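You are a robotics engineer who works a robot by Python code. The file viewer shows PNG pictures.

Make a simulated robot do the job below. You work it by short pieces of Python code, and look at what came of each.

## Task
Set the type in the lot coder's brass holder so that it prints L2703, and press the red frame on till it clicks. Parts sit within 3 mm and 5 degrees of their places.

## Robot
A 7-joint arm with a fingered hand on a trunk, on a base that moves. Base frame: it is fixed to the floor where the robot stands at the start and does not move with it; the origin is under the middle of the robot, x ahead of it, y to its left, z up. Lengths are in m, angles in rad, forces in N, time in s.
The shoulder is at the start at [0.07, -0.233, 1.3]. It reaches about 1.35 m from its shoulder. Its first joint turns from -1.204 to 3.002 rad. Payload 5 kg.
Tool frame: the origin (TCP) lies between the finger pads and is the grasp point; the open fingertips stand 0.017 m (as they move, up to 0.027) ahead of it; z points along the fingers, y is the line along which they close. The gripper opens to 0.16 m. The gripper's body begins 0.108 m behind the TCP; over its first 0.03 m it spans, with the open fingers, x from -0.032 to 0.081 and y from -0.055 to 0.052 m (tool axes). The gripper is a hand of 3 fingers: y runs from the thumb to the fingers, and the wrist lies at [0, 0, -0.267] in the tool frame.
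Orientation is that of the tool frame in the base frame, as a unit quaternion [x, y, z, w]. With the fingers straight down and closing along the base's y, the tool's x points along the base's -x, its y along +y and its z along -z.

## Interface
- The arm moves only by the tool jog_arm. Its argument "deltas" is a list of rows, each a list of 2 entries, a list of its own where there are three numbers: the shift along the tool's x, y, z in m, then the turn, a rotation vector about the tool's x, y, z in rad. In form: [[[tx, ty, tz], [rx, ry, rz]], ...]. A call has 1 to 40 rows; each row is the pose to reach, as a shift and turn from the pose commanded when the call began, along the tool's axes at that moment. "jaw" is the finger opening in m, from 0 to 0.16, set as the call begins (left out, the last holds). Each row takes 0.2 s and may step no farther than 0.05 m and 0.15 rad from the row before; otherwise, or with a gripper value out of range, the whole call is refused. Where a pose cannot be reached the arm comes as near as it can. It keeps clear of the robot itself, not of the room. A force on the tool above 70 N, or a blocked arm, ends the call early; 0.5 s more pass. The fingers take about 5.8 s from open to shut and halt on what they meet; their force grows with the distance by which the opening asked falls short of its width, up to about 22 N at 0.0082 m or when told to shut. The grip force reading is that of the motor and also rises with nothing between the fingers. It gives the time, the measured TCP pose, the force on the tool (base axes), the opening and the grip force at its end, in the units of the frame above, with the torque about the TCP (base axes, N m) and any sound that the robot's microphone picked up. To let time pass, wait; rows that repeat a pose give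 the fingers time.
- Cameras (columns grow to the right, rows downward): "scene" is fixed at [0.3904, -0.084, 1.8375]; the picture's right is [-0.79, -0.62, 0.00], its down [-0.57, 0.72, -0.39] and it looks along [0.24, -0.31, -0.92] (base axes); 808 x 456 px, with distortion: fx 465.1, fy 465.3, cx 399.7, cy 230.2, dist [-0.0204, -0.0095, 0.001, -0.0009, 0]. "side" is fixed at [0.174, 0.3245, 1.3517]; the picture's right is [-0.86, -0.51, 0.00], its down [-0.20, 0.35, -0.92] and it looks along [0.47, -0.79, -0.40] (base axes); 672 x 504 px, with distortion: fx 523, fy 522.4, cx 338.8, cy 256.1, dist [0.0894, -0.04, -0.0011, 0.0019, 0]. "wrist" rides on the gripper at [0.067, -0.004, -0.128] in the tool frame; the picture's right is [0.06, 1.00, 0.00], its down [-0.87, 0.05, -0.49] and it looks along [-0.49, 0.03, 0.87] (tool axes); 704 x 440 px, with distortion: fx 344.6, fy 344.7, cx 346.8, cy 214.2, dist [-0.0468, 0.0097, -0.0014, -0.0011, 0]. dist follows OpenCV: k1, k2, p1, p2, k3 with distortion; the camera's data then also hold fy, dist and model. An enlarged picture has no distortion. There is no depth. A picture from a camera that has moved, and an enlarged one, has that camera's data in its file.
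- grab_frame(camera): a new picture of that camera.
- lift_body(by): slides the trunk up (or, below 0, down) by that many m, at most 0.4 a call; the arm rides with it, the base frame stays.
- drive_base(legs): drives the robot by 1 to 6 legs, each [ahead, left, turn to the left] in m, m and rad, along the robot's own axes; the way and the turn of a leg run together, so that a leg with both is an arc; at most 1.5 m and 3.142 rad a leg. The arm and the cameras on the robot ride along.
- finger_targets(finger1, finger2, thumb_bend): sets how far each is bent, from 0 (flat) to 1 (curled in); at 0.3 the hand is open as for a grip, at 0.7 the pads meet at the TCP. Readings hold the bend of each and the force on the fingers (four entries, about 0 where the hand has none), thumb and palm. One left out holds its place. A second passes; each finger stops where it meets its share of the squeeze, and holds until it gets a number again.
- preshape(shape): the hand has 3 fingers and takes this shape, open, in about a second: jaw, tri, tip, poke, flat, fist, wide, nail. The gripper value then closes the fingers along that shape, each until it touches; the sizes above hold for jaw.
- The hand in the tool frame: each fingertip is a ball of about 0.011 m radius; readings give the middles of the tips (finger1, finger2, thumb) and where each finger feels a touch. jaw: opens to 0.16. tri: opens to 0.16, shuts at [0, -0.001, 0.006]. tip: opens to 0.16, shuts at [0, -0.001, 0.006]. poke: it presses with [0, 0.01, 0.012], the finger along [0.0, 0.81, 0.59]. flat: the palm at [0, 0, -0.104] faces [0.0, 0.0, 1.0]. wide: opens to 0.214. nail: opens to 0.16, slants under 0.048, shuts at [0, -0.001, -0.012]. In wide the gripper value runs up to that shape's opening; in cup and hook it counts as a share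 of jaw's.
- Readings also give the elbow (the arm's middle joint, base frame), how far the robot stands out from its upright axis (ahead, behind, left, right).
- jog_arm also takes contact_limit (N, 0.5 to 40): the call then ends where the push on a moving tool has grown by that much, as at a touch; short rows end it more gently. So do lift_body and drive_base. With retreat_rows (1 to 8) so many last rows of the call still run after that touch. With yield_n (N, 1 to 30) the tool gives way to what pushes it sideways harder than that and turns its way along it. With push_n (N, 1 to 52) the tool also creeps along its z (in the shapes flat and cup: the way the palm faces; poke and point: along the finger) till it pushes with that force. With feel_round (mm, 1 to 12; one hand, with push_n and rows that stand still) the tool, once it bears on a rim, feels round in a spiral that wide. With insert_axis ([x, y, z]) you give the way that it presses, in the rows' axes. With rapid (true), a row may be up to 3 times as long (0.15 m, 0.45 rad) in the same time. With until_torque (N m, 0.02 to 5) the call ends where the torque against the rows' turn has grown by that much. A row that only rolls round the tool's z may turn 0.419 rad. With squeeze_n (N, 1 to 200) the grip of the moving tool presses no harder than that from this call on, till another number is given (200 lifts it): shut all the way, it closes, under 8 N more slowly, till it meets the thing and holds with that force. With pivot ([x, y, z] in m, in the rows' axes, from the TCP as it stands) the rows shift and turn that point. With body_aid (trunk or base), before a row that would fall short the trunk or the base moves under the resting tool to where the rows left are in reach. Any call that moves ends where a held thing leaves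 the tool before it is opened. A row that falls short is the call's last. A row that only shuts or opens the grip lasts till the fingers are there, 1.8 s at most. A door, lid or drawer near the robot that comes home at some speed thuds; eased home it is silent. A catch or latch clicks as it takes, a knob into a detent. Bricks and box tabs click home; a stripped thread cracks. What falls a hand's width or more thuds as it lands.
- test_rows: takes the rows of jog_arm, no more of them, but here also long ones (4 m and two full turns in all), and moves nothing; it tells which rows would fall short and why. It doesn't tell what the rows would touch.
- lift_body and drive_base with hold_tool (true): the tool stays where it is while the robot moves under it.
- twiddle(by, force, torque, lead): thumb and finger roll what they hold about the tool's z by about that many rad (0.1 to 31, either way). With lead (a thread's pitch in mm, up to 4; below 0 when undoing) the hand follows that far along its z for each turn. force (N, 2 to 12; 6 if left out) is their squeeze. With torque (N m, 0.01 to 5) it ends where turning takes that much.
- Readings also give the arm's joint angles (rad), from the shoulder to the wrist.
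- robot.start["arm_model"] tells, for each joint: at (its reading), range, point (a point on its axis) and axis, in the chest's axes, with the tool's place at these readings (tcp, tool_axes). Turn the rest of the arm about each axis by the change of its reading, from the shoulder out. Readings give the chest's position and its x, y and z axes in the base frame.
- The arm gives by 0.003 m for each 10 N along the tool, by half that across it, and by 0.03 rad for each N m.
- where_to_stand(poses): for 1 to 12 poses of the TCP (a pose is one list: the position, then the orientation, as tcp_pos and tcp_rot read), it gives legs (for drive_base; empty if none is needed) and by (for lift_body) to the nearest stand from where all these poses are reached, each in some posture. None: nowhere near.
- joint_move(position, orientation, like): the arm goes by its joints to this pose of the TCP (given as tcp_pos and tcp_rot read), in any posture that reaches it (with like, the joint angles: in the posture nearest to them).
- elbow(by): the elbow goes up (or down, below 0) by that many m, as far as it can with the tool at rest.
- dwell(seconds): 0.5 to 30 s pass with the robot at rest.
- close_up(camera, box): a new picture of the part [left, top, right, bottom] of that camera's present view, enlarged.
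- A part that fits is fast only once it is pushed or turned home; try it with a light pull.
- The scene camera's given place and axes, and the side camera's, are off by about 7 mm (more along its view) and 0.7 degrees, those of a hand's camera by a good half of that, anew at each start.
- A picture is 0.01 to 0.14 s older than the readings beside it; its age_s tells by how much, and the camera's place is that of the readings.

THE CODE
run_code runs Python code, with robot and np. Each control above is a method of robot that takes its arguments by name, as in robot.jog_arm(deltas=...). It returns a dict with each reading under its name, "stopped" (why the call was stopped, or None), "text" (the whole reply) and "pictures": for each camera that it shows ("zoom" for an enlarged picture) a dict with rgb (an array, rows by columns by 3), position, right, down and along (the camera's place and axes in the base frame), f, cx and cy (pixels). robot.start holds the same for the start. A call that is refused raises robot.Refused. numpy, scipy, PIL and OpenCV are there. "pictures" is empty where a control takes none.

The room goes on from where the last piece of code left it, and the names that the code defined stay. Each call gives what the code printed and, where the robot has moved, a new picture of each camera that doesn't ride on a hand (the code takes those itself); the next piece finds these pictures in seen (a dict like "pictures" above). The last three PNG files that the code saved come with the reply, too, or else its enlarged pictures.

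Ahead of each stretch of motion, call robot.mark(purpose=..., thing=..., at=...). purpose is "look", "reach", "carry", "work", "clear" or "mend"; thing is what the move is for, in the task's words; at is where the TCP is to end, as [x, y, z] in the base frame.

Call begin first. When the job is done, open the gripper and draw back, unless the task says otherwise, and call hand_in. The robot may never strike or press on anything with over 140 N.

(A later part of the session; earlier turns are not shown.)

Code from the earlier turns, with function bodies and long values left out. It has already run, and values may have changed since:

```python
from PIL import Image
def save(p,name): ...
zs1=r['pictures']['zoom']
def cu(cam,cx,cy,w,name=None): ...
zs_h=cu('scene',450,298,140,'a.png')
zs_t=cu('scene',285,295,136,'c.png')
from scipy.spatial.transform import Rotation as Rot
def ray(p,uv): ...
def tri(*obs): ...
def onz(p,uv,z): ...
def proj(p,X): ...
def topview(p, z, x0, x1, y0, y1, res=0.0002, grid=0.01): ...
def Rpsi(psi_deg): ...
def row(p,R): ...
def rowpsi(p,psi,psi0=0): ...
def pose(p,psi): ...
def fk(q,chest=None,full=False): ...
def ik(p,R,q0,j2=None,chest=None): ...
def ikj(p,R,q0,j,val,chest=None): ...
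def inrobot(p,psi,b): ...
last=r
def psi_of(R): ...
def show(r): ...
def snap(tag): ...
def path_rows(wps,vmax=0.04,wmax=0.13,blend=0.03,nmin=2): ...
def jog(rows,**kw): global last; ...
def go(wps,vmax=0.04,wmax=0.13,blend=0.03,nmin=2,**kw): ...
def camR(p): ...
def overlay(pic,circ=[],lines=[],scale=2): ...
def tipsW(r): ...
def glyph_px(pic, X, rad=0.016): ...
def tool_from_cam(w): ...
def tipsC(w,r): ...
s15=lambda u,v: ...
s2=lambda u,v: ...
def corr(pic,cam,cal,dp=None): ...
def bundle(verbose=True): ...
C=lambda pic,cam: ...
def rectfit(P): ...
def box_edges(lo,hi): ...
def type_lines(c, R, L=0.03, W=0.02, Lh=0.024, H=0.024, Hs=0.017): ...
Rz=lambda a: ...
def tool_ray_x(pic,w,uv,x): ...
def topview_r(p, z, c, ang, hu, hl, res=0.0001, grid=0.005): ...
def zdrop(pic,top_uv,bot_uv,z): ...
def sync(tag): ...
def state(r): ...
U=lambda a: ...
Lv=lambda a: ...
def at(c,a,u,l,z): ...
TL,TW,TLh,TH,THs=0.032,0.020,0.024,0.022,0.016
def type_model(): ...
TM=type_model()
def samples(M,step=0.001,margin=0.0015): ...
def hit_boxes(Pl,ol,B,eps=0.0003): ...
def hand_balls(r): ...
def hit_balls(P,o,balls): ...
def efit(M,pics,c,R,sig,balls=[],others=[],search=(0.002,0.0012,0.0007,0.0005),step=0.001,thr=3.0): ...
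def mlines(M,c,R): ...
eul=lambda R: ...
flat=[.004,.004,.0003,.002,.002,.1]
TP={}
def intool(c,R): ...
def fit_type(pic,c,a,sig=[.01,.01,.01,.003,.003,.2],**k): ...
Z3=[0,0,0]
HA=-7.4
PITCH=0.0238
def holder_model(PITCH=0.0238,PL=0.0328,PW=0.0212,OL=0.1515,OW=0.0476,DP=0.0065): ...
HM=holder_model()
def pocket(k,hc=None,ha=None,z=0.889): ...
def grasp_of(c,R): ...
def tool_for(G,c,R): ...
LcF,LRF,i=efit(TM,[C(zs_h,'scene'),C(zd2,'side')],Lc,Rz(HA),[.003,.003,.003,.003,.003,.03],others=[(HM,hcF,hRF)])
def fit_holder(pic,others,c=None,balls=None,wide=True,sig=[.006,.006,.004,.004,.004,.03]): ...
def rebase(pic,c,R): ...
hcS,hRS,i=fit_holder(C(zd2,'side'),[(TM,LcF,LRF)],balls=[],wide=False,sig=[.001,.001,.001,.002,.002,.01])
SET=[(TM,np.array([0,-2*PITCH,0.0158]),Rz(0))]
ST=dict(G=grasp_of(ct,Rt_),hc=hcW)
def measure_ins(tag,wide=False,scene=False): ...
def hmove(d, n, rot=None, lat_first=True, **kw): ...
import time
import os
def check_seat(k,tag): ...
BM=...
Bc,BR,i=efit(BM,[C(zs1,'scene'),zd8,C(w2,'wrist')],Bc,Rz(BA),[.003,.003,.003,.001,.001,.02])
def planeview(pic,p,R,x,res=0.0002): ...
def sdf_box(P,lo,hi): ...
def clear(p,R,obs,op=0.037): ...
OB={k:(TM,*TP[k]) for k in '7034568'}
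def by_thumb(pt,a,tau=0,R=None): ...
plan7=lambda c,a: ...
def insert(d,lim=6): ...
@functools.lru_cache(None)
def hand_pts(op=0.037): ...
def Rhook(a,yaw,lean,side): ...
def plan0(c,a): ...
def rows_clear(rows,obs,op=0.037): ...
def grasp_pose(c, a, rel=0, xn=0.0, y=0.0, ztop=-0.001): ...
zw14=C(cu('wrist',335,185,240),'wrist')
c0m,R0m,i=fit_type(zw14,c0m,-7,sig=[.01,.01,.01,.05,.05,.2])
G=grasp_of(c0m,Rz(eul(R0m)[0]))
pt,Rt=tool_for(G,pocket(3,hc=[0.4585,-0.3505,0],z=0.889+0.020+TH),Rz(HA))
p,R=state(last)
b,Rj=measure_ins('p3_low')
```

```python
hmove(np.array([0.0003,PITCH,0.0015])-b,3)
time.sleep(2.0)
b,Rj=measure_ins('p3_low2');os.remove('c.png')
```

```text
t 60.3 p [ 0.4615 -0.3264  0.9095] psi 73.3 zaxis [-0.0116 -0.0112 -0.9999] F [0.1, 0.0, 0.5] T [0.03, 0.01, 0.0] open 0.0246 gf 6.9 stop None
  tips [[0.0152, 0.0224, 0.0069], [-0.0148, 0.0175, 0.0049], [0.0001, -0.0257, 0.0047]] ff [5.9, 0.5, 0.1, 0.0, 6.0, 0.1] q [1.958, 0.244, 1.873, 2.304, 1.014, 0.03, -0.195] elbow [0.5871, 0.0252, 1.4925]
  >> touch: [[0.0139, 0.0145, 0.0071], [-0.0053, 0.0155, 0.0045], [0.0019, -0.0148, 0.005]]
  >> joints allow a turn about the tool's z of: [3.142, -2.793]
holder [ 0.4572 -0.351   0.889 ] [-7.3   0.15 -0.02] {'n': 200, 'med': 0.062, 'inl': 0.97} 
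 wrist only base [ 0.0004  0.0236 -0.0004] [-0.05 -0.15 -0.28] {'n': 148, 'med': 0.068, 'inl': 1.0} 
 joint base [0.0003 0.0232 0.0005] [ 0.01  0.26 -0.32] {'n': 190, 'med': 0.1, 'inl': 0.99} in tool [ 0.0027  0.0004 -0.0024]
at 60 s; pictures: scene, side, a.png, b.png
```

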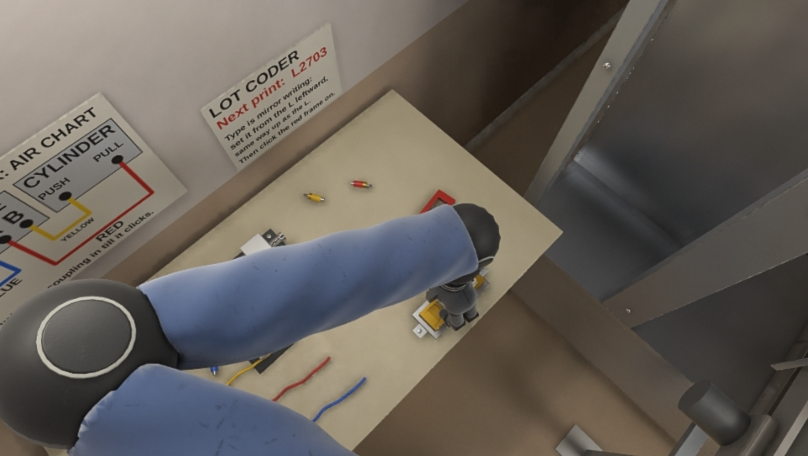

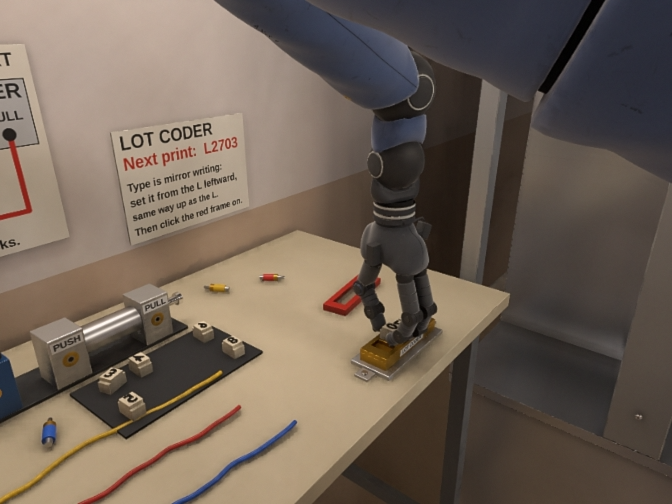

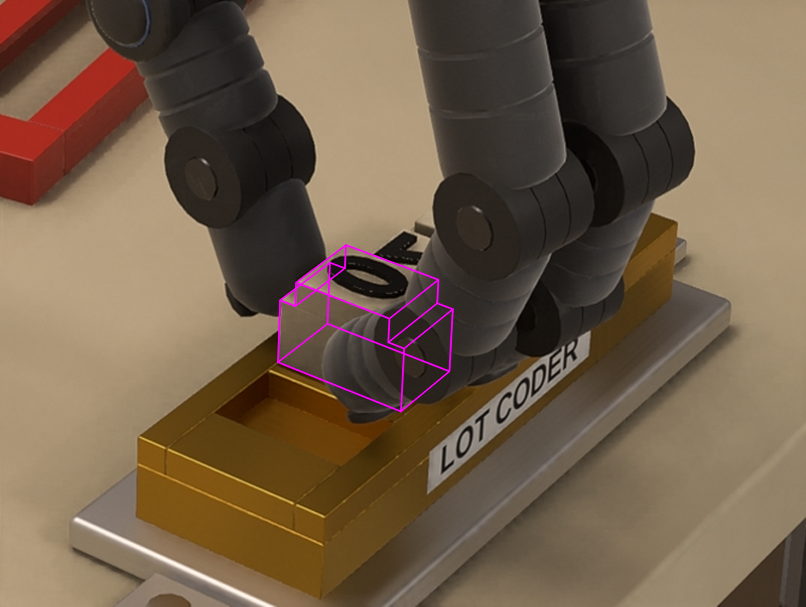

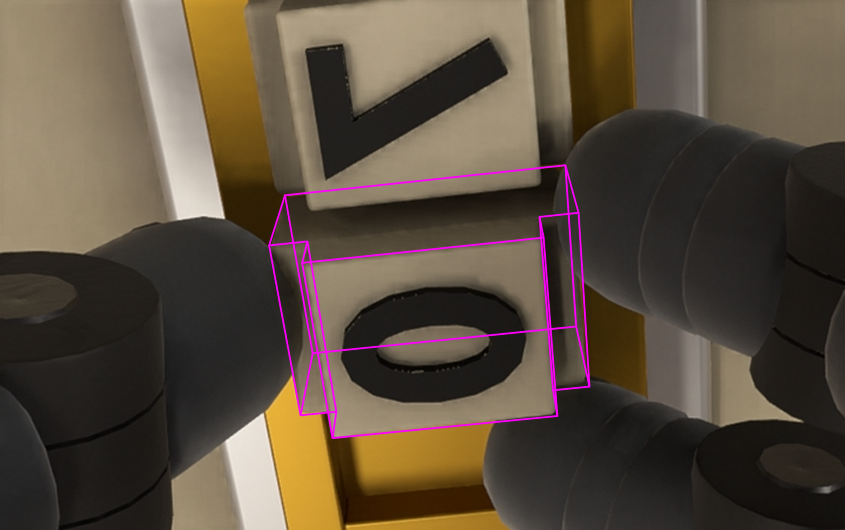

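```python
hmove([-0.0001,0.0003,-0.0035],4,contact_limit=7)
time.sleep(1.5)
b,Rj=measure_ins('p3_in');os.remove('c.png')
```

```text
t 61.4 p [ 0.4621 -0.3248  0.9068] psi 73.0 zaxis [-0.0145 -0.0107 -0.9998] F [-1.4, -0.8, 0.9] T [-0.02, 0.03, -0.03] open 0.0249 gf 6.6 stop None
  tips [[0.0153, 0.023, 0.0064], [-0.0148, 0.0175, 0.0049], [0.0001, -0.0257, 0.0047]] ff [8.6, 0.3, 0.1, 0.0, 6.7, 0.0] q [1.953, 0.243, 1.878, 2.302, 1.012, 0.026, -0.19] elbow [0.5936, 0.0275, 1.4884]
  >> touch: [[0.0126, 0.0157, 0.0097], [-0.0049, 0.0159, 0.0054], [0.0022, -0.0154, 0.0053]]
  >> joints allow a turn about the tool's z of: [3.142, -2.793]
holder [ 0.4582 -0.35    0.889 ] [-7.36  0.16  0.08] {'n': 189, 'med': 0.009, 'inl': 0.99} 
 wrist only base [ 0.      0.0246 -0.0033] [-0.02  0.12  0.18] {'n': 138, 'med': 0.062, 'inl': 1.0} 
 joint base [-0.0002  0.0236 -0.0017] [ 0.09  0.68 -0.78] {'n': 183, 'med': 0.078, 'inl': 0.99} in tool [ 0.0029  0.0003 -0.0032]
at 61 s; pictures: scene, side, a.png, b.png
```

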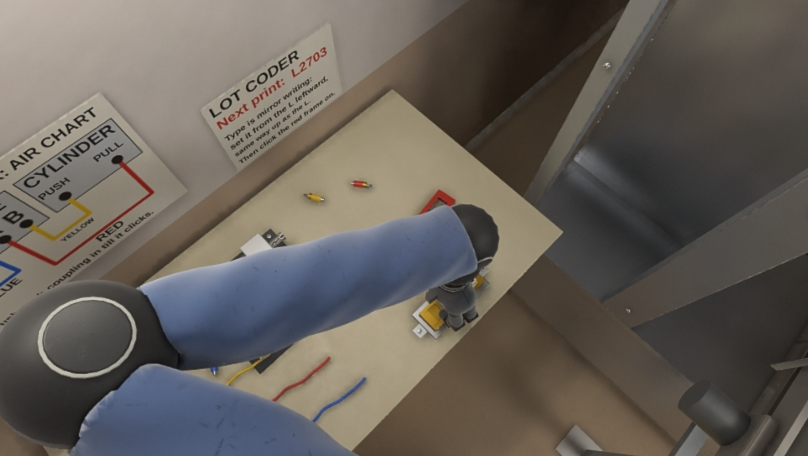

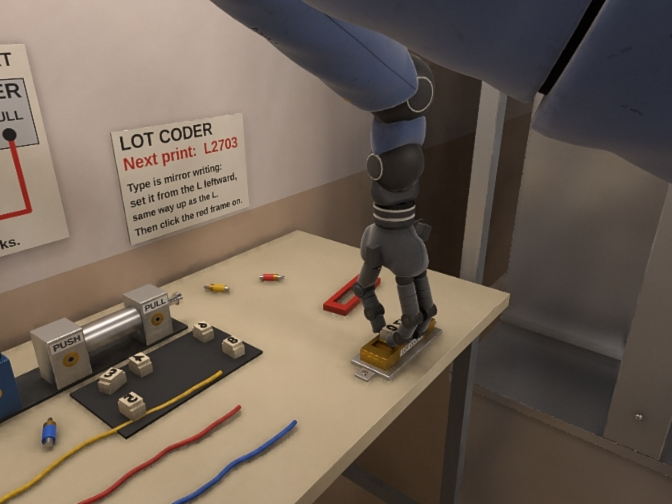

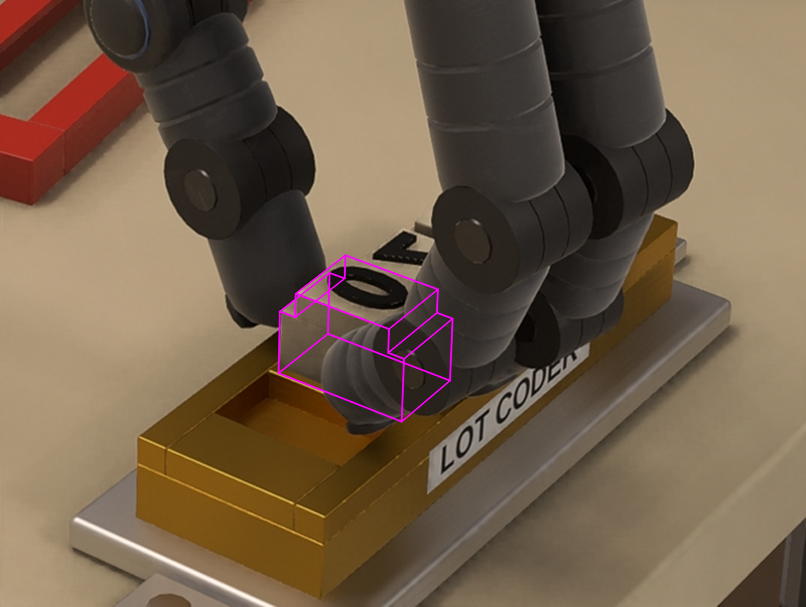

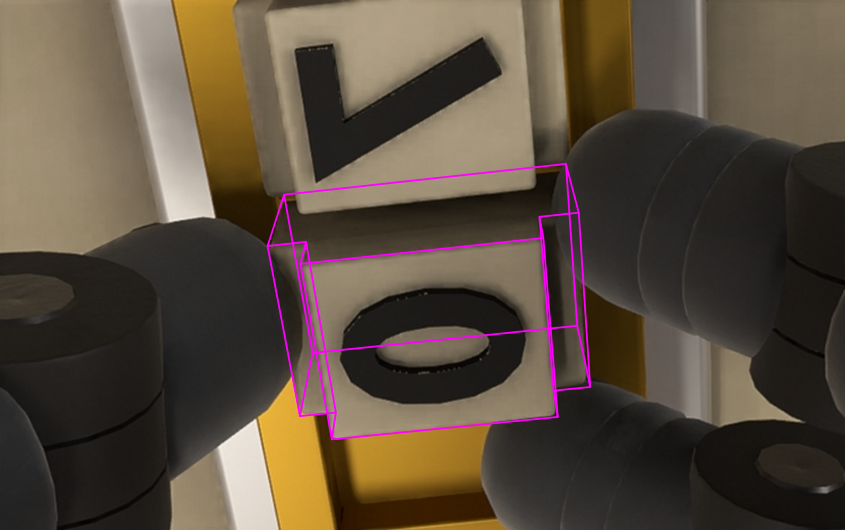

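```python
robot.mark(purpose='clear',thing='type 0',at=list(map(float,state(last)[0]+[0,0,0.04])))
jog([[Z3,Z3]],jaw=0.038)
time.sleep(1.0)
check_seat(3,'p3_rel')
zd8=C(cu('side',150,360,150),'side')
for k in '3456':
    c,R,i=efit(TM,[zd8],TP[k][0],TP[k][1],flat);print(k,(c-TP[k][0]),eul(R)[0]-eul(TP[k][1])[0],i)
Image.fromarray(topview_r(C(zs_t,'scene'),0.888,TP['3'][0],100.4,0.025,0.02,res=0.0001,grid=0)).save('c.png')
OB.pop('0',None)
print('push block corner',onz(C(zs1,'scene'),(183,177),0.9435))
OB['block2']=(BM,Bc+Lv(-7.4)*0.146,BR)
c3=TP['3'][0];a3=100.5-180
def plan3(c,a):
    return [by_thumb(at(c,a,0.0238,0,c[2]+0.026),a),by_thumb(at(c,a,0.0238,0,c[2]+0.014),a),by_thumb(at(c,a,0.0238,0,c[2]+0.0045),a),by_thumb(at(c,a,0.009,0,c[2]+0.002),a),by_thumb(at(c,a,0.0185,0,c[2]+0.002),a)]
for w in plan3(c3,a3): print(w[0],clear(*w,OB,0.038))
```

```text
t 62.7 p [ 0.4622 -0.3247  0.9066] psi 73.0 zaxis [-0.014  -0.0079 -0.9999] F [0.6, 0.0, 1.2] T [0.04, 0.02, -0.02] open 0.038 gf 0.1 stop None
  tips [[0.0147, 0.0303, 0.006], [-0.0145, 0.0283, 0.0061], [0.0006, -0.0314, 0.0052]] ff [0.1, 1.6, 0.0, 0.0, 0.0, 0.1] q [1.953, 0.244, 1.878, 2.302, 1.014, 0.028, -0.19] elbow [0.5918, 0.0257, 1.4905]
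  >> mean force: [0.29, 0.09, 1.34]
  >> touch: [-, [-0.0208, 0.0268, 0.0175], -]
  >> joints allow a turn about the tool's z of: [3.142, -2.793]
offset from seat [0.0001 0.0004 0.0002] [0.9  1.75 0.33] {'n': 237, 'med': 0.131, 'inl': 0.92}
3 [ 0.      0.0002 -0.    ] 0.23999999999999488 {'n': 217, 'med': 0.082, 'inl': 0.93}
4 [0.0001 0.0001 0.    ] -0.5799999999999983 {'n': 225, 'med': 0.086, 'inl': 0.99}
5 [ 0.0002  0.0019 -0.    ] -3.380000000000001 {'n': 188, 'med': 0.146, 'inl': 0.97}
6 [ 0.0001  0.     -0.    ] -0.009999999999999787 {'n': 222, 'med': 0.093, 'inl': 0.96}
push block corner [ 0.8203 -0.0493  0.9435]
[ 0.7665 -0.0379  0.9183] {'mat': 34.7}
[ 0.7665 -0.0379  0.9063] {'3': (6.7, 'thumbtip'), '4': (7.8, 'thumbtip'), 'mat': 22.7}
[ 0.7665 -0.0379  0.8968] {'3': (0.9, 'thumbtip'), '4': (2.5, 'thumbtip'), 'mat': 13.2}
[ 0.7638 -0.0233  0.8943] {'3': (-9.5, 'thumbtip'), 'mat': 10.7}
[ 0.7656 -0.0327  0.8943] {'3': (-4.9, 'thumbtip'), '4': (6.4, 'thumbtip'), 'mat': 10.7}
at 63 s; pictures: scene, side, a.png, b.png, c.png
```

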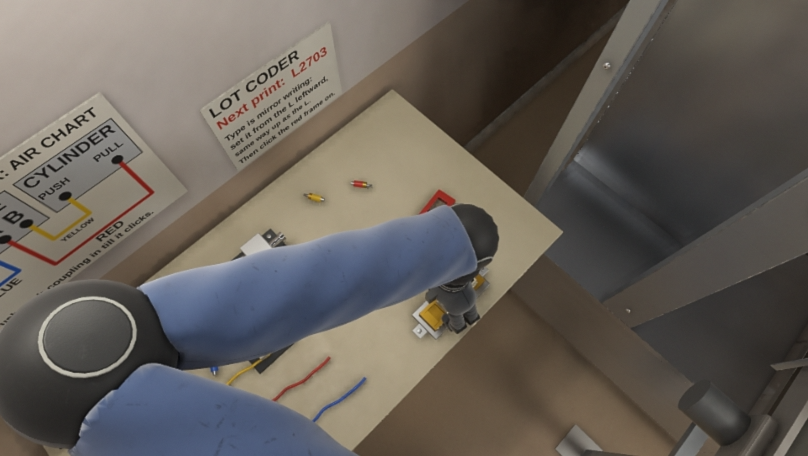

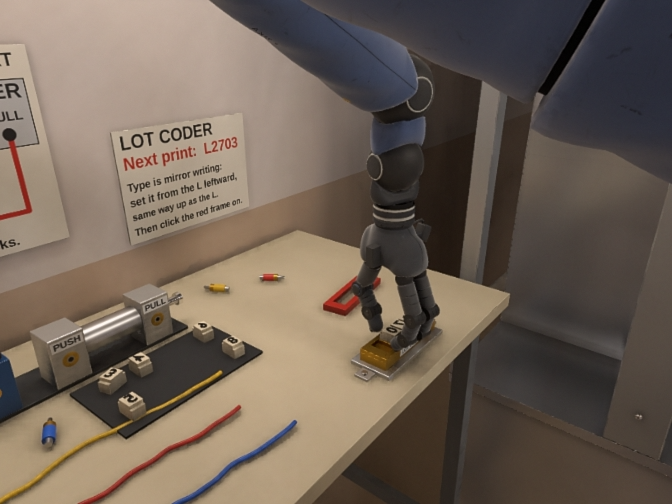

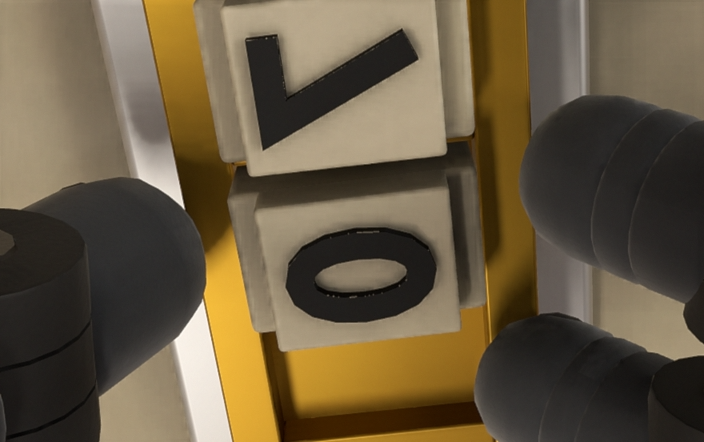

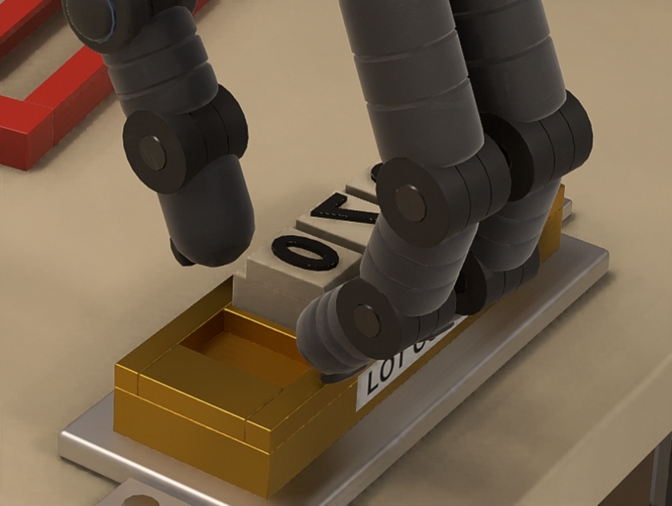

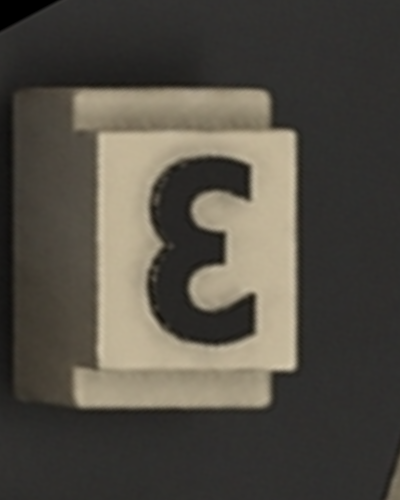

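```python
SET.append((TM,np.array([0,PITCH,0.016]),Rz(0)))
p,R=state(last);ph,Rh=plan3(c3,a3)[0]
rows=path_rows([(p+[0,0,0.06],R),(ph+[-0.01,0,0.04],Rh),(ph,Rh)],0.035,0.14,0.025);t=robot.test_rows(deltas=rows)['text'];print(len(rows),t)
rows_clear(rows,OB)
assert t.startswith('every')
robot.mark(purpose='reach',thing='type 3',at=[0.7656,-0.0327,0.887])
jog(rows)
time.sleep(2.0)
w15=sync('hover3');zw15=C(cu('wrist',310,160,280),'wrist')
c3w,R3w,i=fit_type(zw15,c3,a3);print(c3w,eul(R3w),i,c3w-c3)
Image.fromarray(overlay(zw15,lines=mlines(TM,c3w,R3w),scale=1.2)).save('a.png')
def check_all(n):
    zs=C(cu('scene',450,298,140),'scene');zd=C(cu('side',397,340,112),'side')
    h1,R1,i=fit_holder(C(zs_h,'scene'),[(TM,LcF,LRF)],balls=[],wide=False,sig=[.001,.001,.001,.002,.002,.01])
    a_,b_=rebase(zs,h1,R1),rebase(zd,hcS,hRS)
    for k in range(n):
        c0=np.array([0,(k-2)*PITCH,0.0158])
        cj,Rj,i=efit(TM,[a_,b_],c0,Rz(0),[.01,.01,.01,.2,.2,.2],others=[s for j,s in enumerate(SET) if j!=k]+[(HM,np.zeros(3),Rz(0))],thr=2,search=(0.001,0.0007,0.0005))
        print('L2703'[k],cj-c0,eul(Rj),i)
    save(zs,'b.png');save(zd,'c.png')
check_all(4)
```

```text
17 every row is in reach
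fingertips at the last pose, as now bent (base frame): [[0.745, -0.013, 0.913], [0.775, -0.009, 0.913], [0.771, -0.07, 0.914]]
t 67.1 p [ 0.7649 -0.0393  0.9186] psi 10.4 zaxis [ 0.0016  0.0042 -1.    ] F [0.2, -0.1, -0.5] T [0.01, 0.0, -0.01] open 0.0378 gf 0.1 stop None
  tips [[0.0147, 0.0303, 0.006], [-0.0151, 0.0287, 0.0069], [0.0006, -0.0314, 0.0052]] ff [0.0, 0.0, 0.0, 0.1, 0.0, 0.0] q [2.026, -0.122, 2.234, 1.833, 0.885, 0.286, 1.74] elbow [0.5122, 0.2205, 1.5283]
  >> joints allow a turn about the tool's z of: [1.396, -4.887]
[ 0.7676 -0.0462  0.8881] [-79.32   0.    -0.01] {'n': 219, 'med': 0.057, 'inl': 0.99} [-0.0001 -0.0017  0.0007]
L [-0.0001 -0.0001 -0.    ] [ 0.54 -0.49  1.68] {'n': 311, 'med': 0.099, 'inl': 0.91}
2 [-0.0006 -0.0002  0.0003] [ 0.28 -1.23 -0.17] {'n': 317, 'med': 0.104, 'inl': 0.9}
7 [ 0.0002 -0.0003  0.0002] [ 0.29 -0.98 -0.27] {'n': 309, 'med': 0.087, 'inl': 0.97}
0 [ 0.0002 -0.0003 -0.    ] [ 0.83 -0.45 -0.39] {'n': 340, 'med': 0.114, 'inl': 0.95}
at 67 s; pictures: scene, side, a.png, b.png, c.png
```

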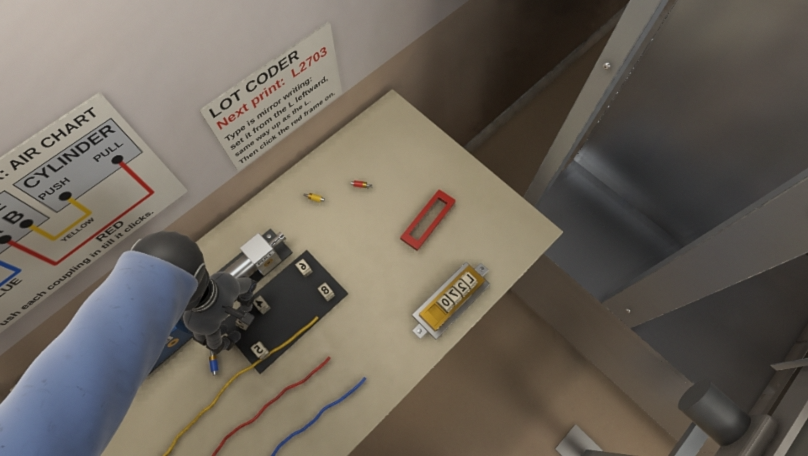

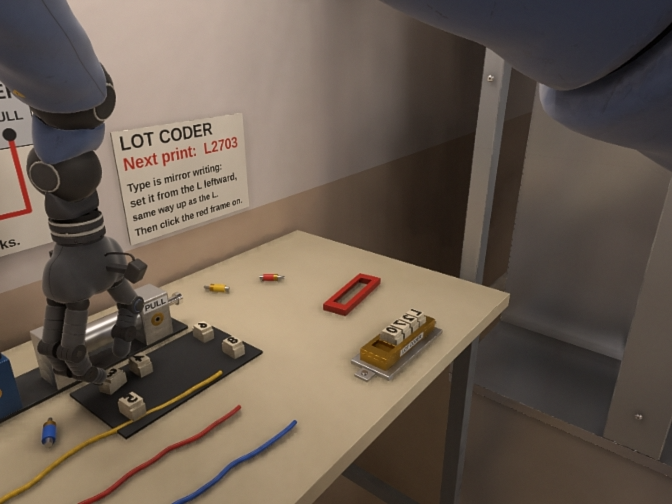

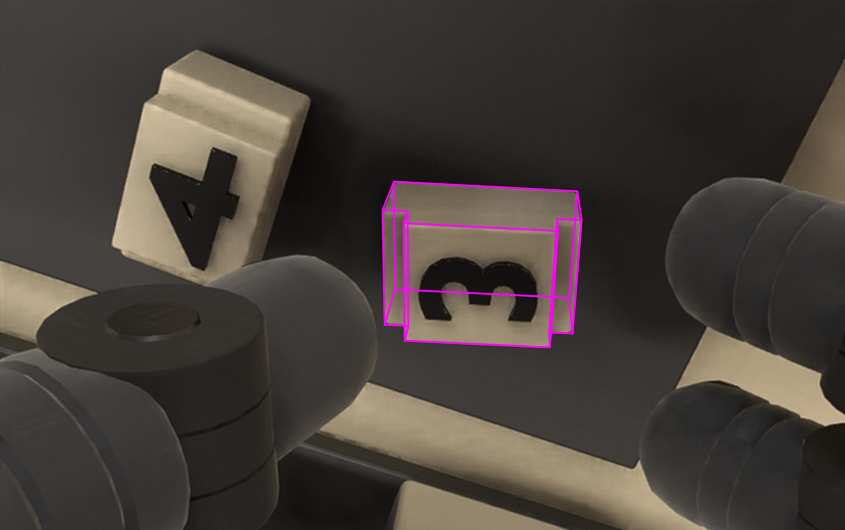

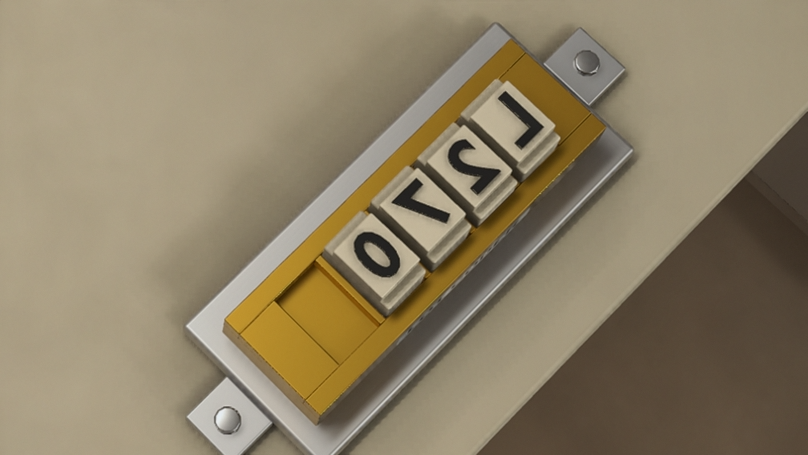

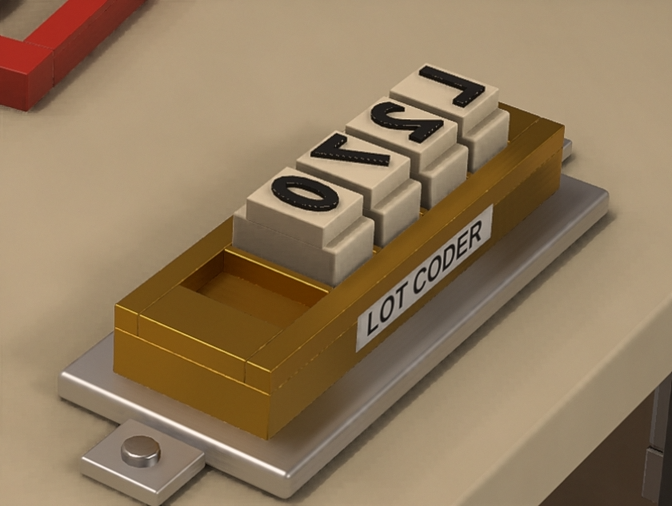

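```python
TH_TIP=np.array([0,-0.031,0.005])
c,a=c3w,-79.4
go(plan3(c,a)[1:],vmax=0.006,blend=0.003)
time.sleep(1.5)
w16=sync('at3');zw16=C(cu('wrist',325,175,280),'wrist')
c3n,R3n,i=fit_type(zw16,at(c,a,-0.012,0,c[2]),a);print(c3n,eul(R3n),i,intool(c3n,R3n))
Image.fromarray(overlay(zw16,lines=mlines(TM,c3n,R3n),scale=1.2)).save('a.png')
off=c3w-c3;OBs={k:(M,cc+off,R) for k,(M,cc,R) in OB.items()};OBs['3']=(TM,c3n,R3n)
print(clear(*grasp_pose(c3n,eul(R3n)[0],-3,-0.0012,0.0,-0.0008),OBs,0.038))
zd9=cu('side',120,360,130,'b.png')
```

```text
rows 9
t 70.0 p [ 0.766  -0.0334  0.8957] psi 10.4 zaxis [-0.0013 -0.0081 -1.    ] F [0.2, -0.1, 0.4] T [0.0, -0.02, -0.01] open 0.0378 gf 0.0 stop None
  tips [[0.0147, 0.0303, 0.006], [-0.0151, 0.0287, 0.0069], [0.0006, -0.0314, 0.0052]] ff [0.1, 0.0, 0.1, 0.0, 0.0, 0.0] q [1.993, -0.129, 2.248, 1.82, 0.871, 0.265, 1.756] elbow [0.5184, 0.227, 1.509]
  >> joints allow a turn about the tool's z of: [1.396, -4.887]
[ 0.7659 -0.037   0.8873] [-78.92   0.01  -0.02] {'n': 201, 'med': 0.047, 'inl': 1.0} [ 0.0006 -0.0041  0.0073]
{'3': (2.8, 'thumbtip'), '4': (1.8, 'thumbtip'), 'mat': 2.9}
at 70 s; pictures: scene, side, a.png, b.png
```

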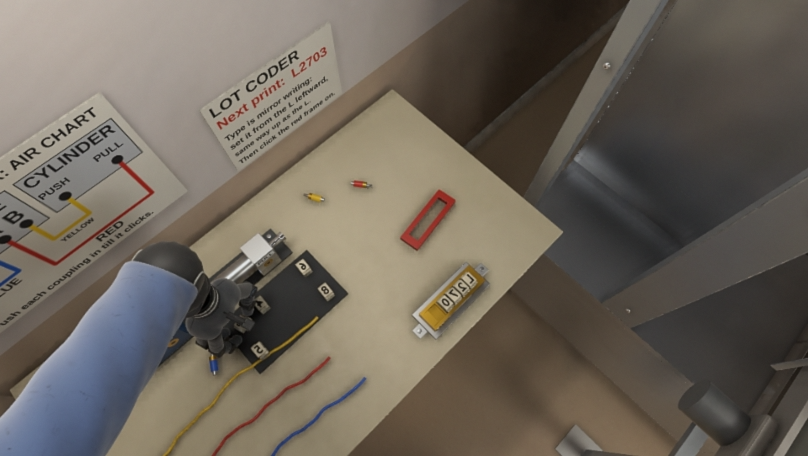

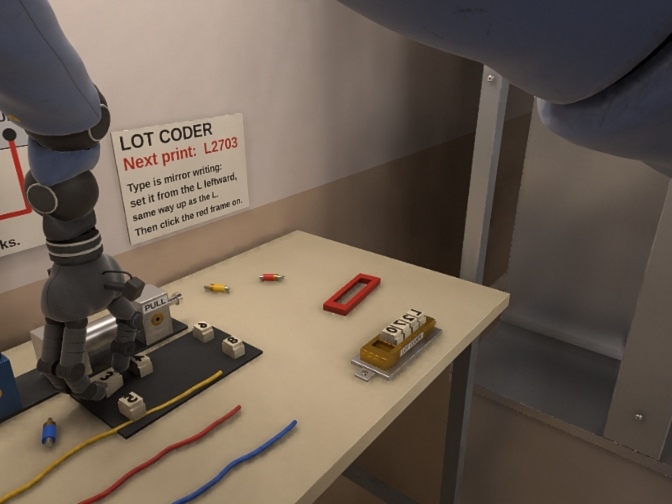

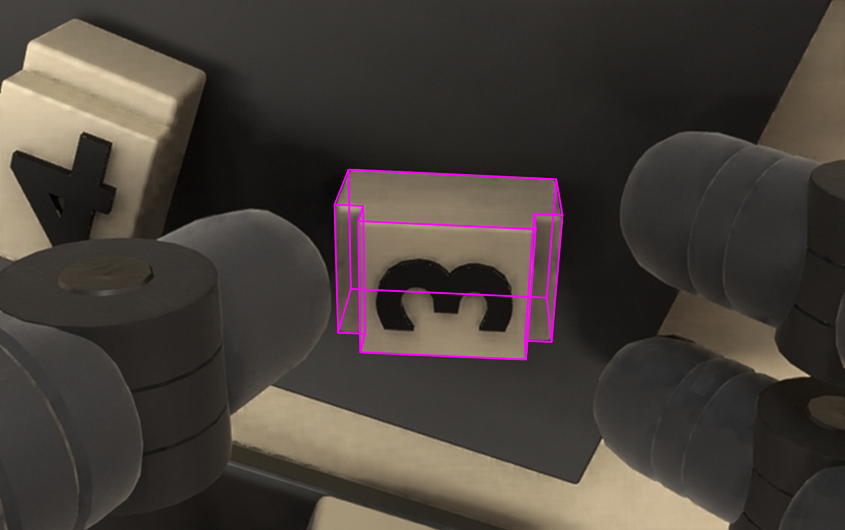

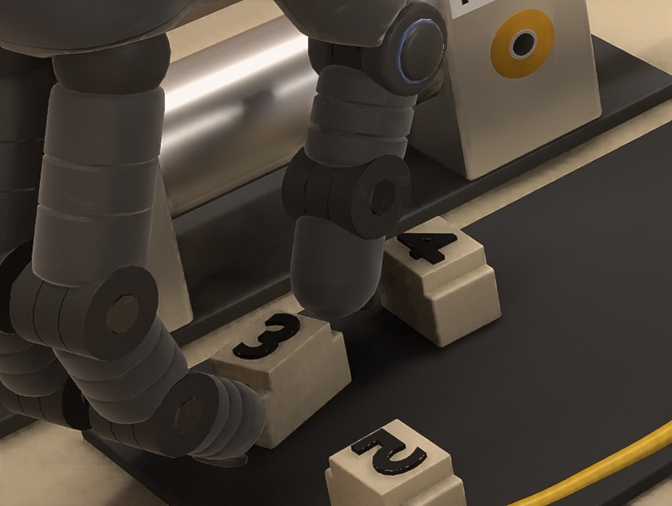

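```python
w=grasp_pose(c3n,eul(R3n)[0],-2.5,-0.0012,-0.001,-0.0006)
go([(w[0]+[0,0,0.005],w[1]),w],vmax=0.004,wmax=0.05,blend=0.002)
time.sleep(1.5)
w17=sync('at3b');zw17=C(cu('wrist',335,185,240),'wrist')
c3m,R3m,i=fit_type(zw17,c3n,-79);it=intool(c3m,R3m);rel=eul(R3m)[0]-(psi_of(state(last)[1])-90);xn=it[0]+0.016*np.sin(np.radians(rel));print(c3m,eul(R3m),i,it,rel,xn)
if -0.0021<xn<0 and -0.0025<it[2]<0.0003:
    jog([[Z3,Z3]],jaw=0.0,squeeze_n=7)
    time.sleep(1.0)
    w18=sync('grip3');zw17=C(cu('wrist',335,185,240),'wrist')
    c3m,R3m,i=fit_type(zw17,c3m,-81,sig=[.01,.01,.01,.05,.05,.2]);print(c3m,eul(R3m),i,intool(c3m,R3m))
Image.fromarray(overlay(zw17,lines=mlines(TM,c3m,R3m),scale=1.2)).save('a.png')
```

```text
rows 5
t 71.1 p [ 0.7668 -0.0361  0.8863] psi 13.7 zaxis [ 0.002   0.0002 -1.    ] F [-0.4, -0.1, -1.0] T [0.01, 0.0, -0.02] open 0.0378 gf 0.1 stop None
  tips [[0.0147, 0.0303, 0.006], [-0.0151, 0.0287, 0.0069], [0.0006, -0.0314, 0.0052]] ff [0.0, 0.0, 0.0, 0.1, 0.1, 0.0] q [1.979, -0.124, 2.244, 1.815, 0.88, 0.25, 1.698] elbow [0.5235, 0.2248, 1.504]
  >> joints allow a turn about the tool's z of: [1.396, -4.887]
[ 0.7659 -0.0381  0.8867] [-79.05  -0.01  -0.02] {'n': 200, 'med': 0.052, 'inl': 1.0} [ 0.0007 -0.0013  0.0006] -2.6383144448228535 -5.5858009722552834e-05
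at 71 s; pictures: scene, side, a.png
```

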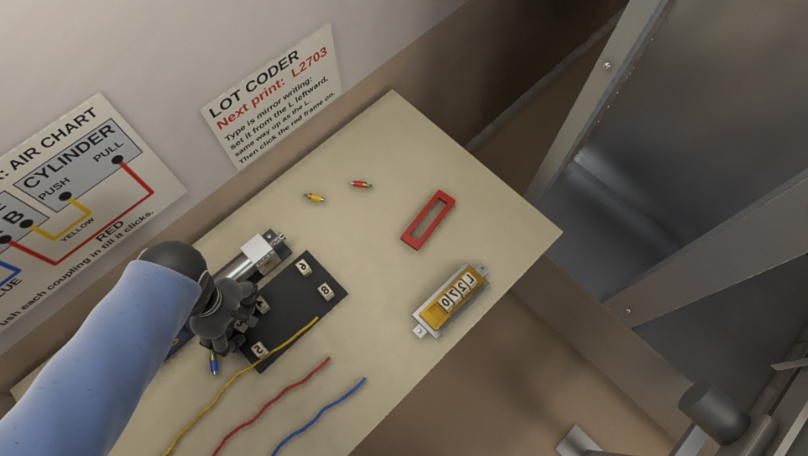

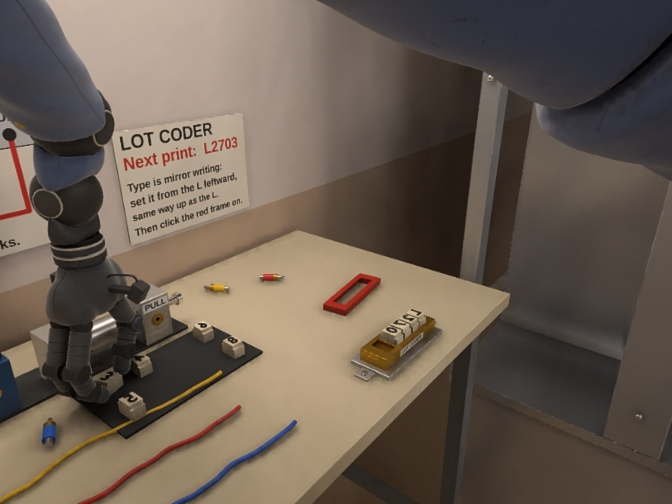

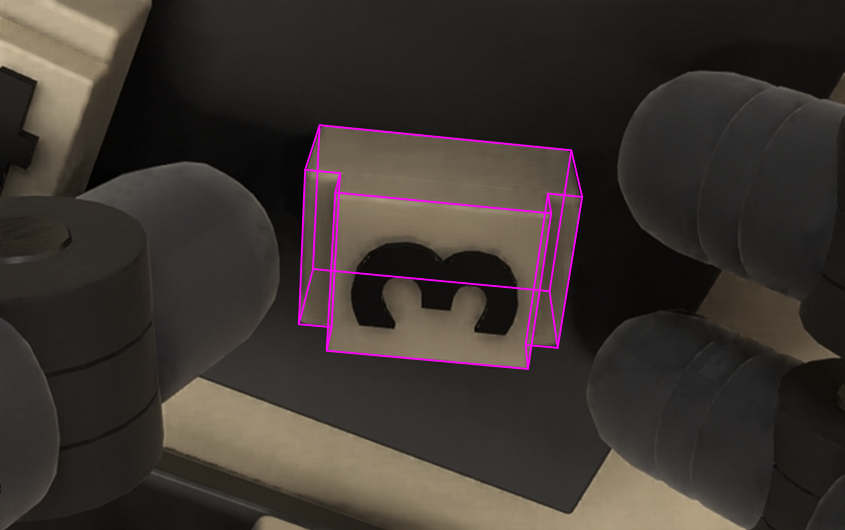

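```python
jog([[[0.0015,0,0.0009],Z3]])
jog([[Z3,Z3]],jaw=0.0,squeeze_n=7)
time.sleep(1.0)
w18=sync('grip3');zw17=C(cu('wrist',335,185,240),'wrist')
c3m,R3m,i=fit_type(zw17,c3m,-81,sig=[.01,.01,.01,.05,.05,.2]);print(c3m,eul(R3m),i,intool(c3m,R3m))
Image.fromarray(overlay(zw17,lines=mlines(TM,c3m,R3m),scale=1.2)).save('a.png')
G=grasp_of(c3m,Rz(eul(R3m)[0]+180));ST['G']=G;ST['hc']=np.array([0.457,-0.350,0.8895])
pt,Rt=tool_for(G,pocket(4,hc=[0.457,-0.350,0],z=0.889+0.020+TH),Rz(HA));print(pt,psi_of(Rt))
p,R=state(last)
rows=path_rows([(p+[0,0,0.065],R),(pt+[0,0,0.028],Rt),(pt,Rt)],0.03,0.13,0.025);print(len(rows),rows[-1],robot.test_rows(deltas=rows)['text'])
rows_clear(rows,{k:v for k,v in OB.items() if k!='3'},0.027)
```

```text
t 71.6 p [ 0.7644 -0.0364  0.8874] psi 13.7 zaxis [ 0.002   0.0002 -1.    ] F [-0.2, -0.1, -0.4] T [-0.01, -0.02, 0.01] open 0.0378 gf 0.1 stop None
  tips [[0.0147, 0.0303, 0.006], [-0.0151, 0.0287, 0.0069], [0.0006, -0.0314, 0.0052]] ff [0.1, 0.0, 0.0, 0.0, 0.1, 0.0] q [1.977, -0.124, 2.244, 1.819, 0.878, 0.244, 1.696] elbow [0.5207, 0.2281, 1.5]
  >> joints allow a turn about the tool's z of: [1.396, -4.887]
t 73.0 p [ 0.7644 -0.0366  0.8875] psi 13.7 zaxis [ 0.002   0.0002 -1.    ] F [0.6, -0.3, -0.2] T [-0.01, 0.01, 0.03] open 0.0254 gf 5.1 stop None
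  tips [[0.0149, 0.0233, 0.0068], [-0.0151, 0.0234, 0.0061], [0.0001, -0.0246, 0.0056]] ff [1.5, 4.3, 0.1, 0.0, 5.7, 0.1] q [1.977, -0.124, 2.244, 1.819, 0.878, 0.244, 1.696] elbow [0.5207, 0.2281, 1.5]
  >> mean force: [0.12, 0.04, 0.11]
  >> touch: [[0.0079, 0.0176, 0.0063], [-0.012, 0.016, 0.0069], [-0.0011, -0.0158, 0.0049]]
  >> joints allow a turn about the tool's z of: [1.396, -4.887]
[ 0.7668 -0.0354  0.8885] [-80.87  -0.89  -0.21] {'n': 172, 'med': 0.042, 'inl': 1.0} [-0.0007  0.0004 -0.0025]
[ 0.4627 -0.302   0.9285] -92.77644909811806
19 [[0.3578427544997118, -0.18635336512219858, -0.04329767475680797], [0.005584965661077884, 0.0030224274260369313, 1.8592884074653213]] every row is in reach
fingertips at the last pose, as now bent (base frame): [[0.484, -0.29, 0.923], [0.483, -0.32, 0.922], [0.435, -0.302, 0.924]]
0 {'4': (8.5, 'thumbtip'), 'mat': 9.7}
at 73 s; pictures: scene, side, a.png
```

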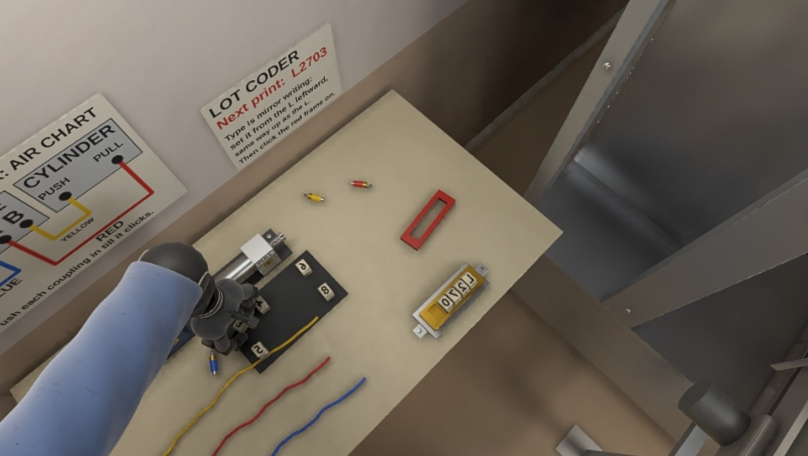

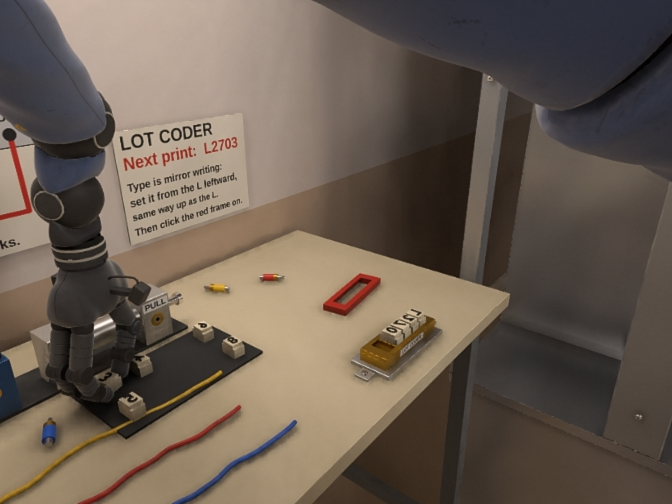

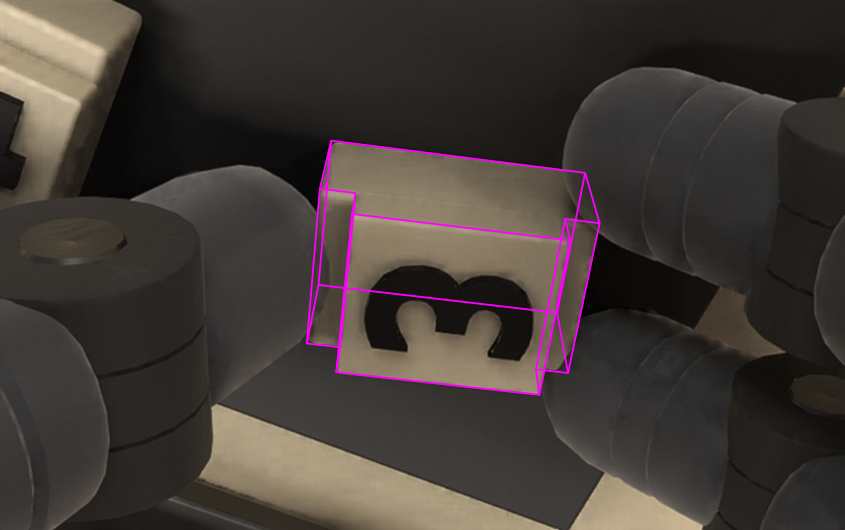

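```python
robot.mark(purpose='carry',thing='type 3',at=list(map(float,pt-[0,0,0.022])))
jog(rows)
time.sleep(2.5)
b,Rj=measure_ins('over_p4')
```

```text
t 77.1 p [ 0.4592 -0.3033  0.9296] psi -92.8 zaxis [-0.0071 -0.0012 -1.    ] F [0.2, 0.1, 0.5] T [-0.03, 0.01, -0.03] open 0.0256 gf 5.0 stop None
  tips [[0.0149, 0.0233, 0.0068], [-0.0151, 0.0234, 0.0061], [0.0001, -0.0246, 0.0056]] ff [1.9, 4.6, 0.0, 0.0, 5.4, 0.0] q [2.187, 0.271, 1.972, 2.349, 0.761, 0.073, 2.674] elbow [0.5456, -0.013, 1.5968]
  >> touch: [[0.0083, 0.0174, 0.0051], [-0.0121, 0.0163, 0.0068], [-0.0012, -0.015, 0.0055]]
  >> joints allow a turn about the tool's z of: [0.349, -5.585]
holder [ 0.4574 -0.3494  0.8871] [-7.52  0.19 -0.03] {'n': 289, 'med': 0.092, 'inl': 0.99} 
 wrist only base [-0.0025  0.0458  0.0212] [-0.57  1.17  0.35] {'n': 171, 'med': 0.036, 'inl': 1.0} 
 joint base [-0.0027  0.0459  0.021 ] [-0.95  1.96  0.75] {'n': 318, 'med': 0.095, 'inl': 0.98} in tool [-0.0009  0.0006 -0.0023]
at 77 s; pictures: scene, side, a.png, b.png, c.png
```

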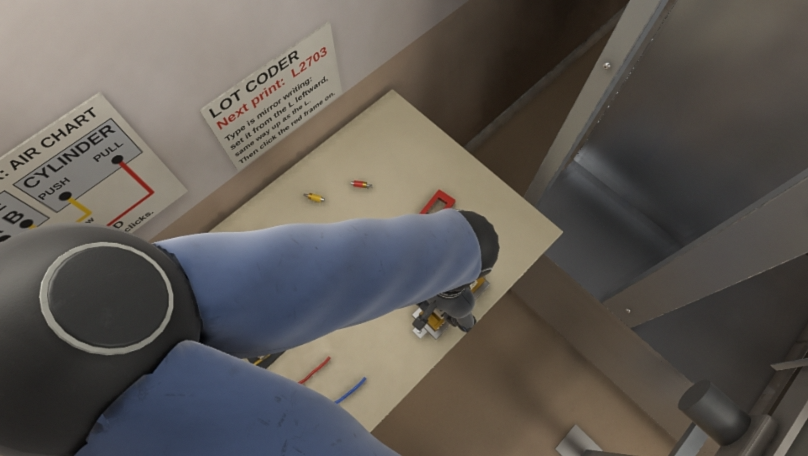

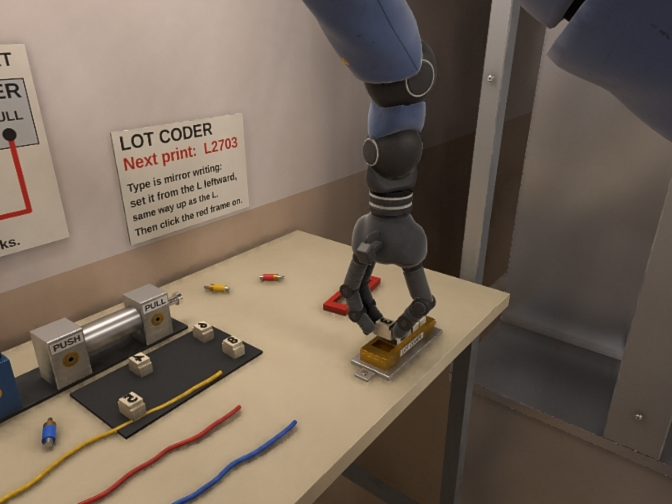

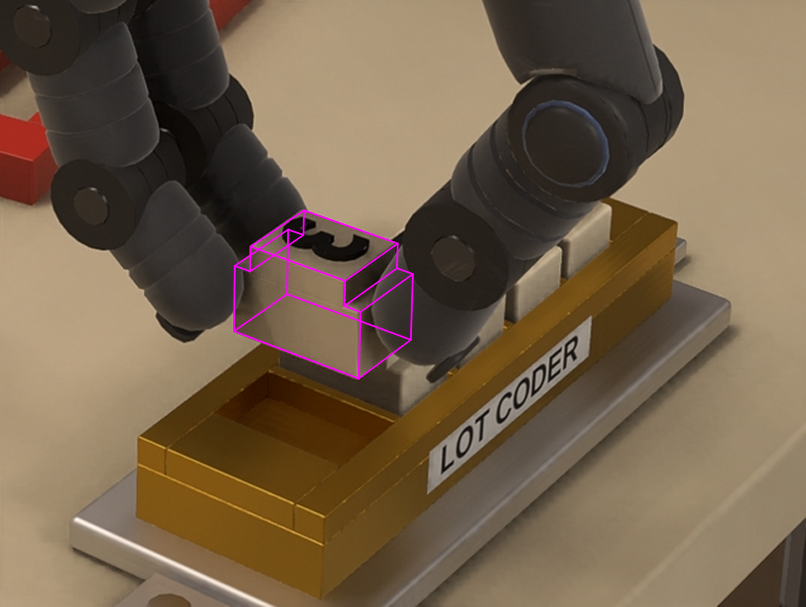

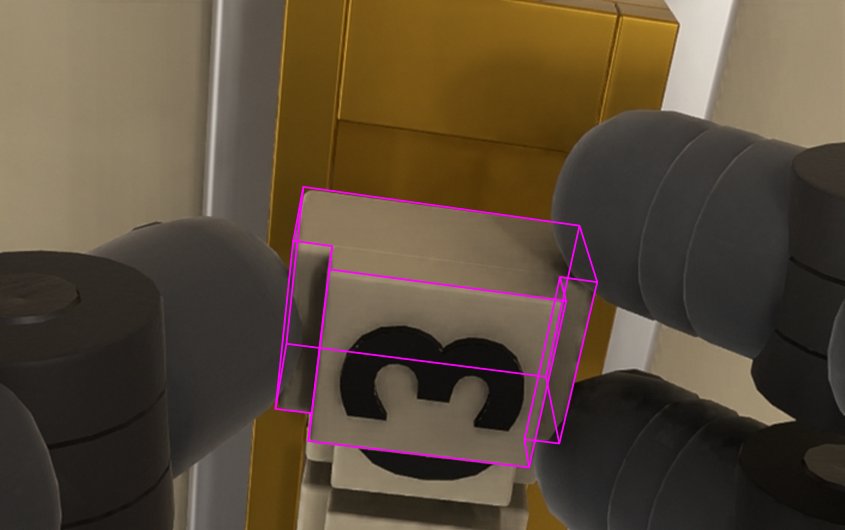

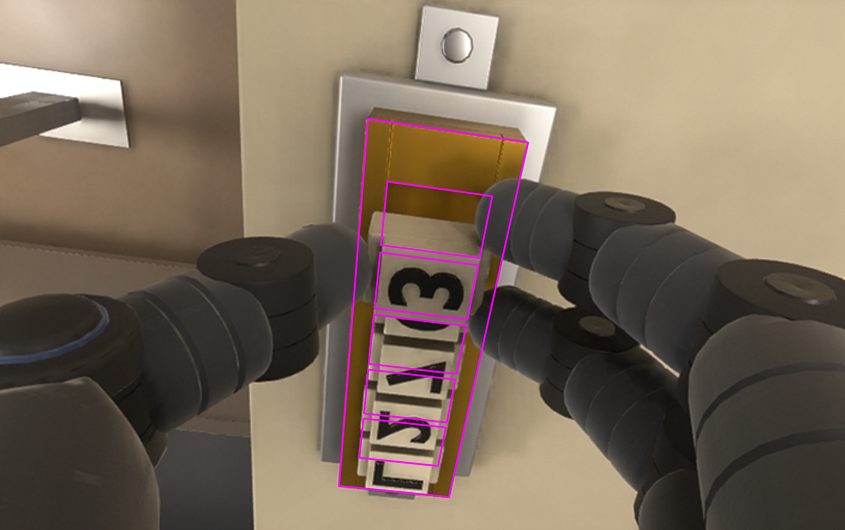

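```python
hmove(np.array([-0.0007,2*PITCH-0.0007,0.004])-b,6,rot=Rot.from_euler('ZYX',[0.8,-1.8,-0.5],degrees=True))
time.sleep(2.5)
b,Rj=measure_ins('p4_low');os.remove('c.png')
```

```text
t 78.5 p [ 0.4625 -0.3022  0.9122] psi -92.2 zaxis [ 0.0267 -0.0104 -0.9996] F [-0.4, 0.6, 0.1] T [0.0, 0.0, -0.01] open 0.0256 gf 4.6 stop None
  tips [[0.0149, 0.0233, 0.0068], [-0.0151, 0.0234, 0.0061], [0.0001, -0.0246, 0.0056]] ff [1.9, 4.7, 0.0, 0.1, 5.4, 0.0] q [2.173, 0.291, 2.004, 2.356, 0.752, -0.002, 2.66] elbow [0.5494, -0.0213, 1.586]
  >> touch: [[0.008, 0.018, 0.0061], [-0.0126, 0.0157, 0.0077], [-0.0011, -0.0154, 0.0044]]
  >> joints allow a turn about the tool's z of: [0.349, -5.585]
holder [ 0.4567 -0.3508  0.889 ] [-7.4   0.2  -0.04] {'n': 281, 'med': 0.099, 'inl': 0.99} 
 wrist only base [0.0008 0.047  0.0038] [ 0.03 -0.94  0.14] {'n': 171, 'med': 0.032, 'inl': 1.0} 
 joint base [0.0007 0.0469 0.0035] [ 0.02 -0.5  -0.12] {'n': 316, 'med': 0.093, 'inl': 0.96} in tool [-0.001   0.0006 -0.002 ]
at 79 s; pictures: scene, side, a.png, b.png
```

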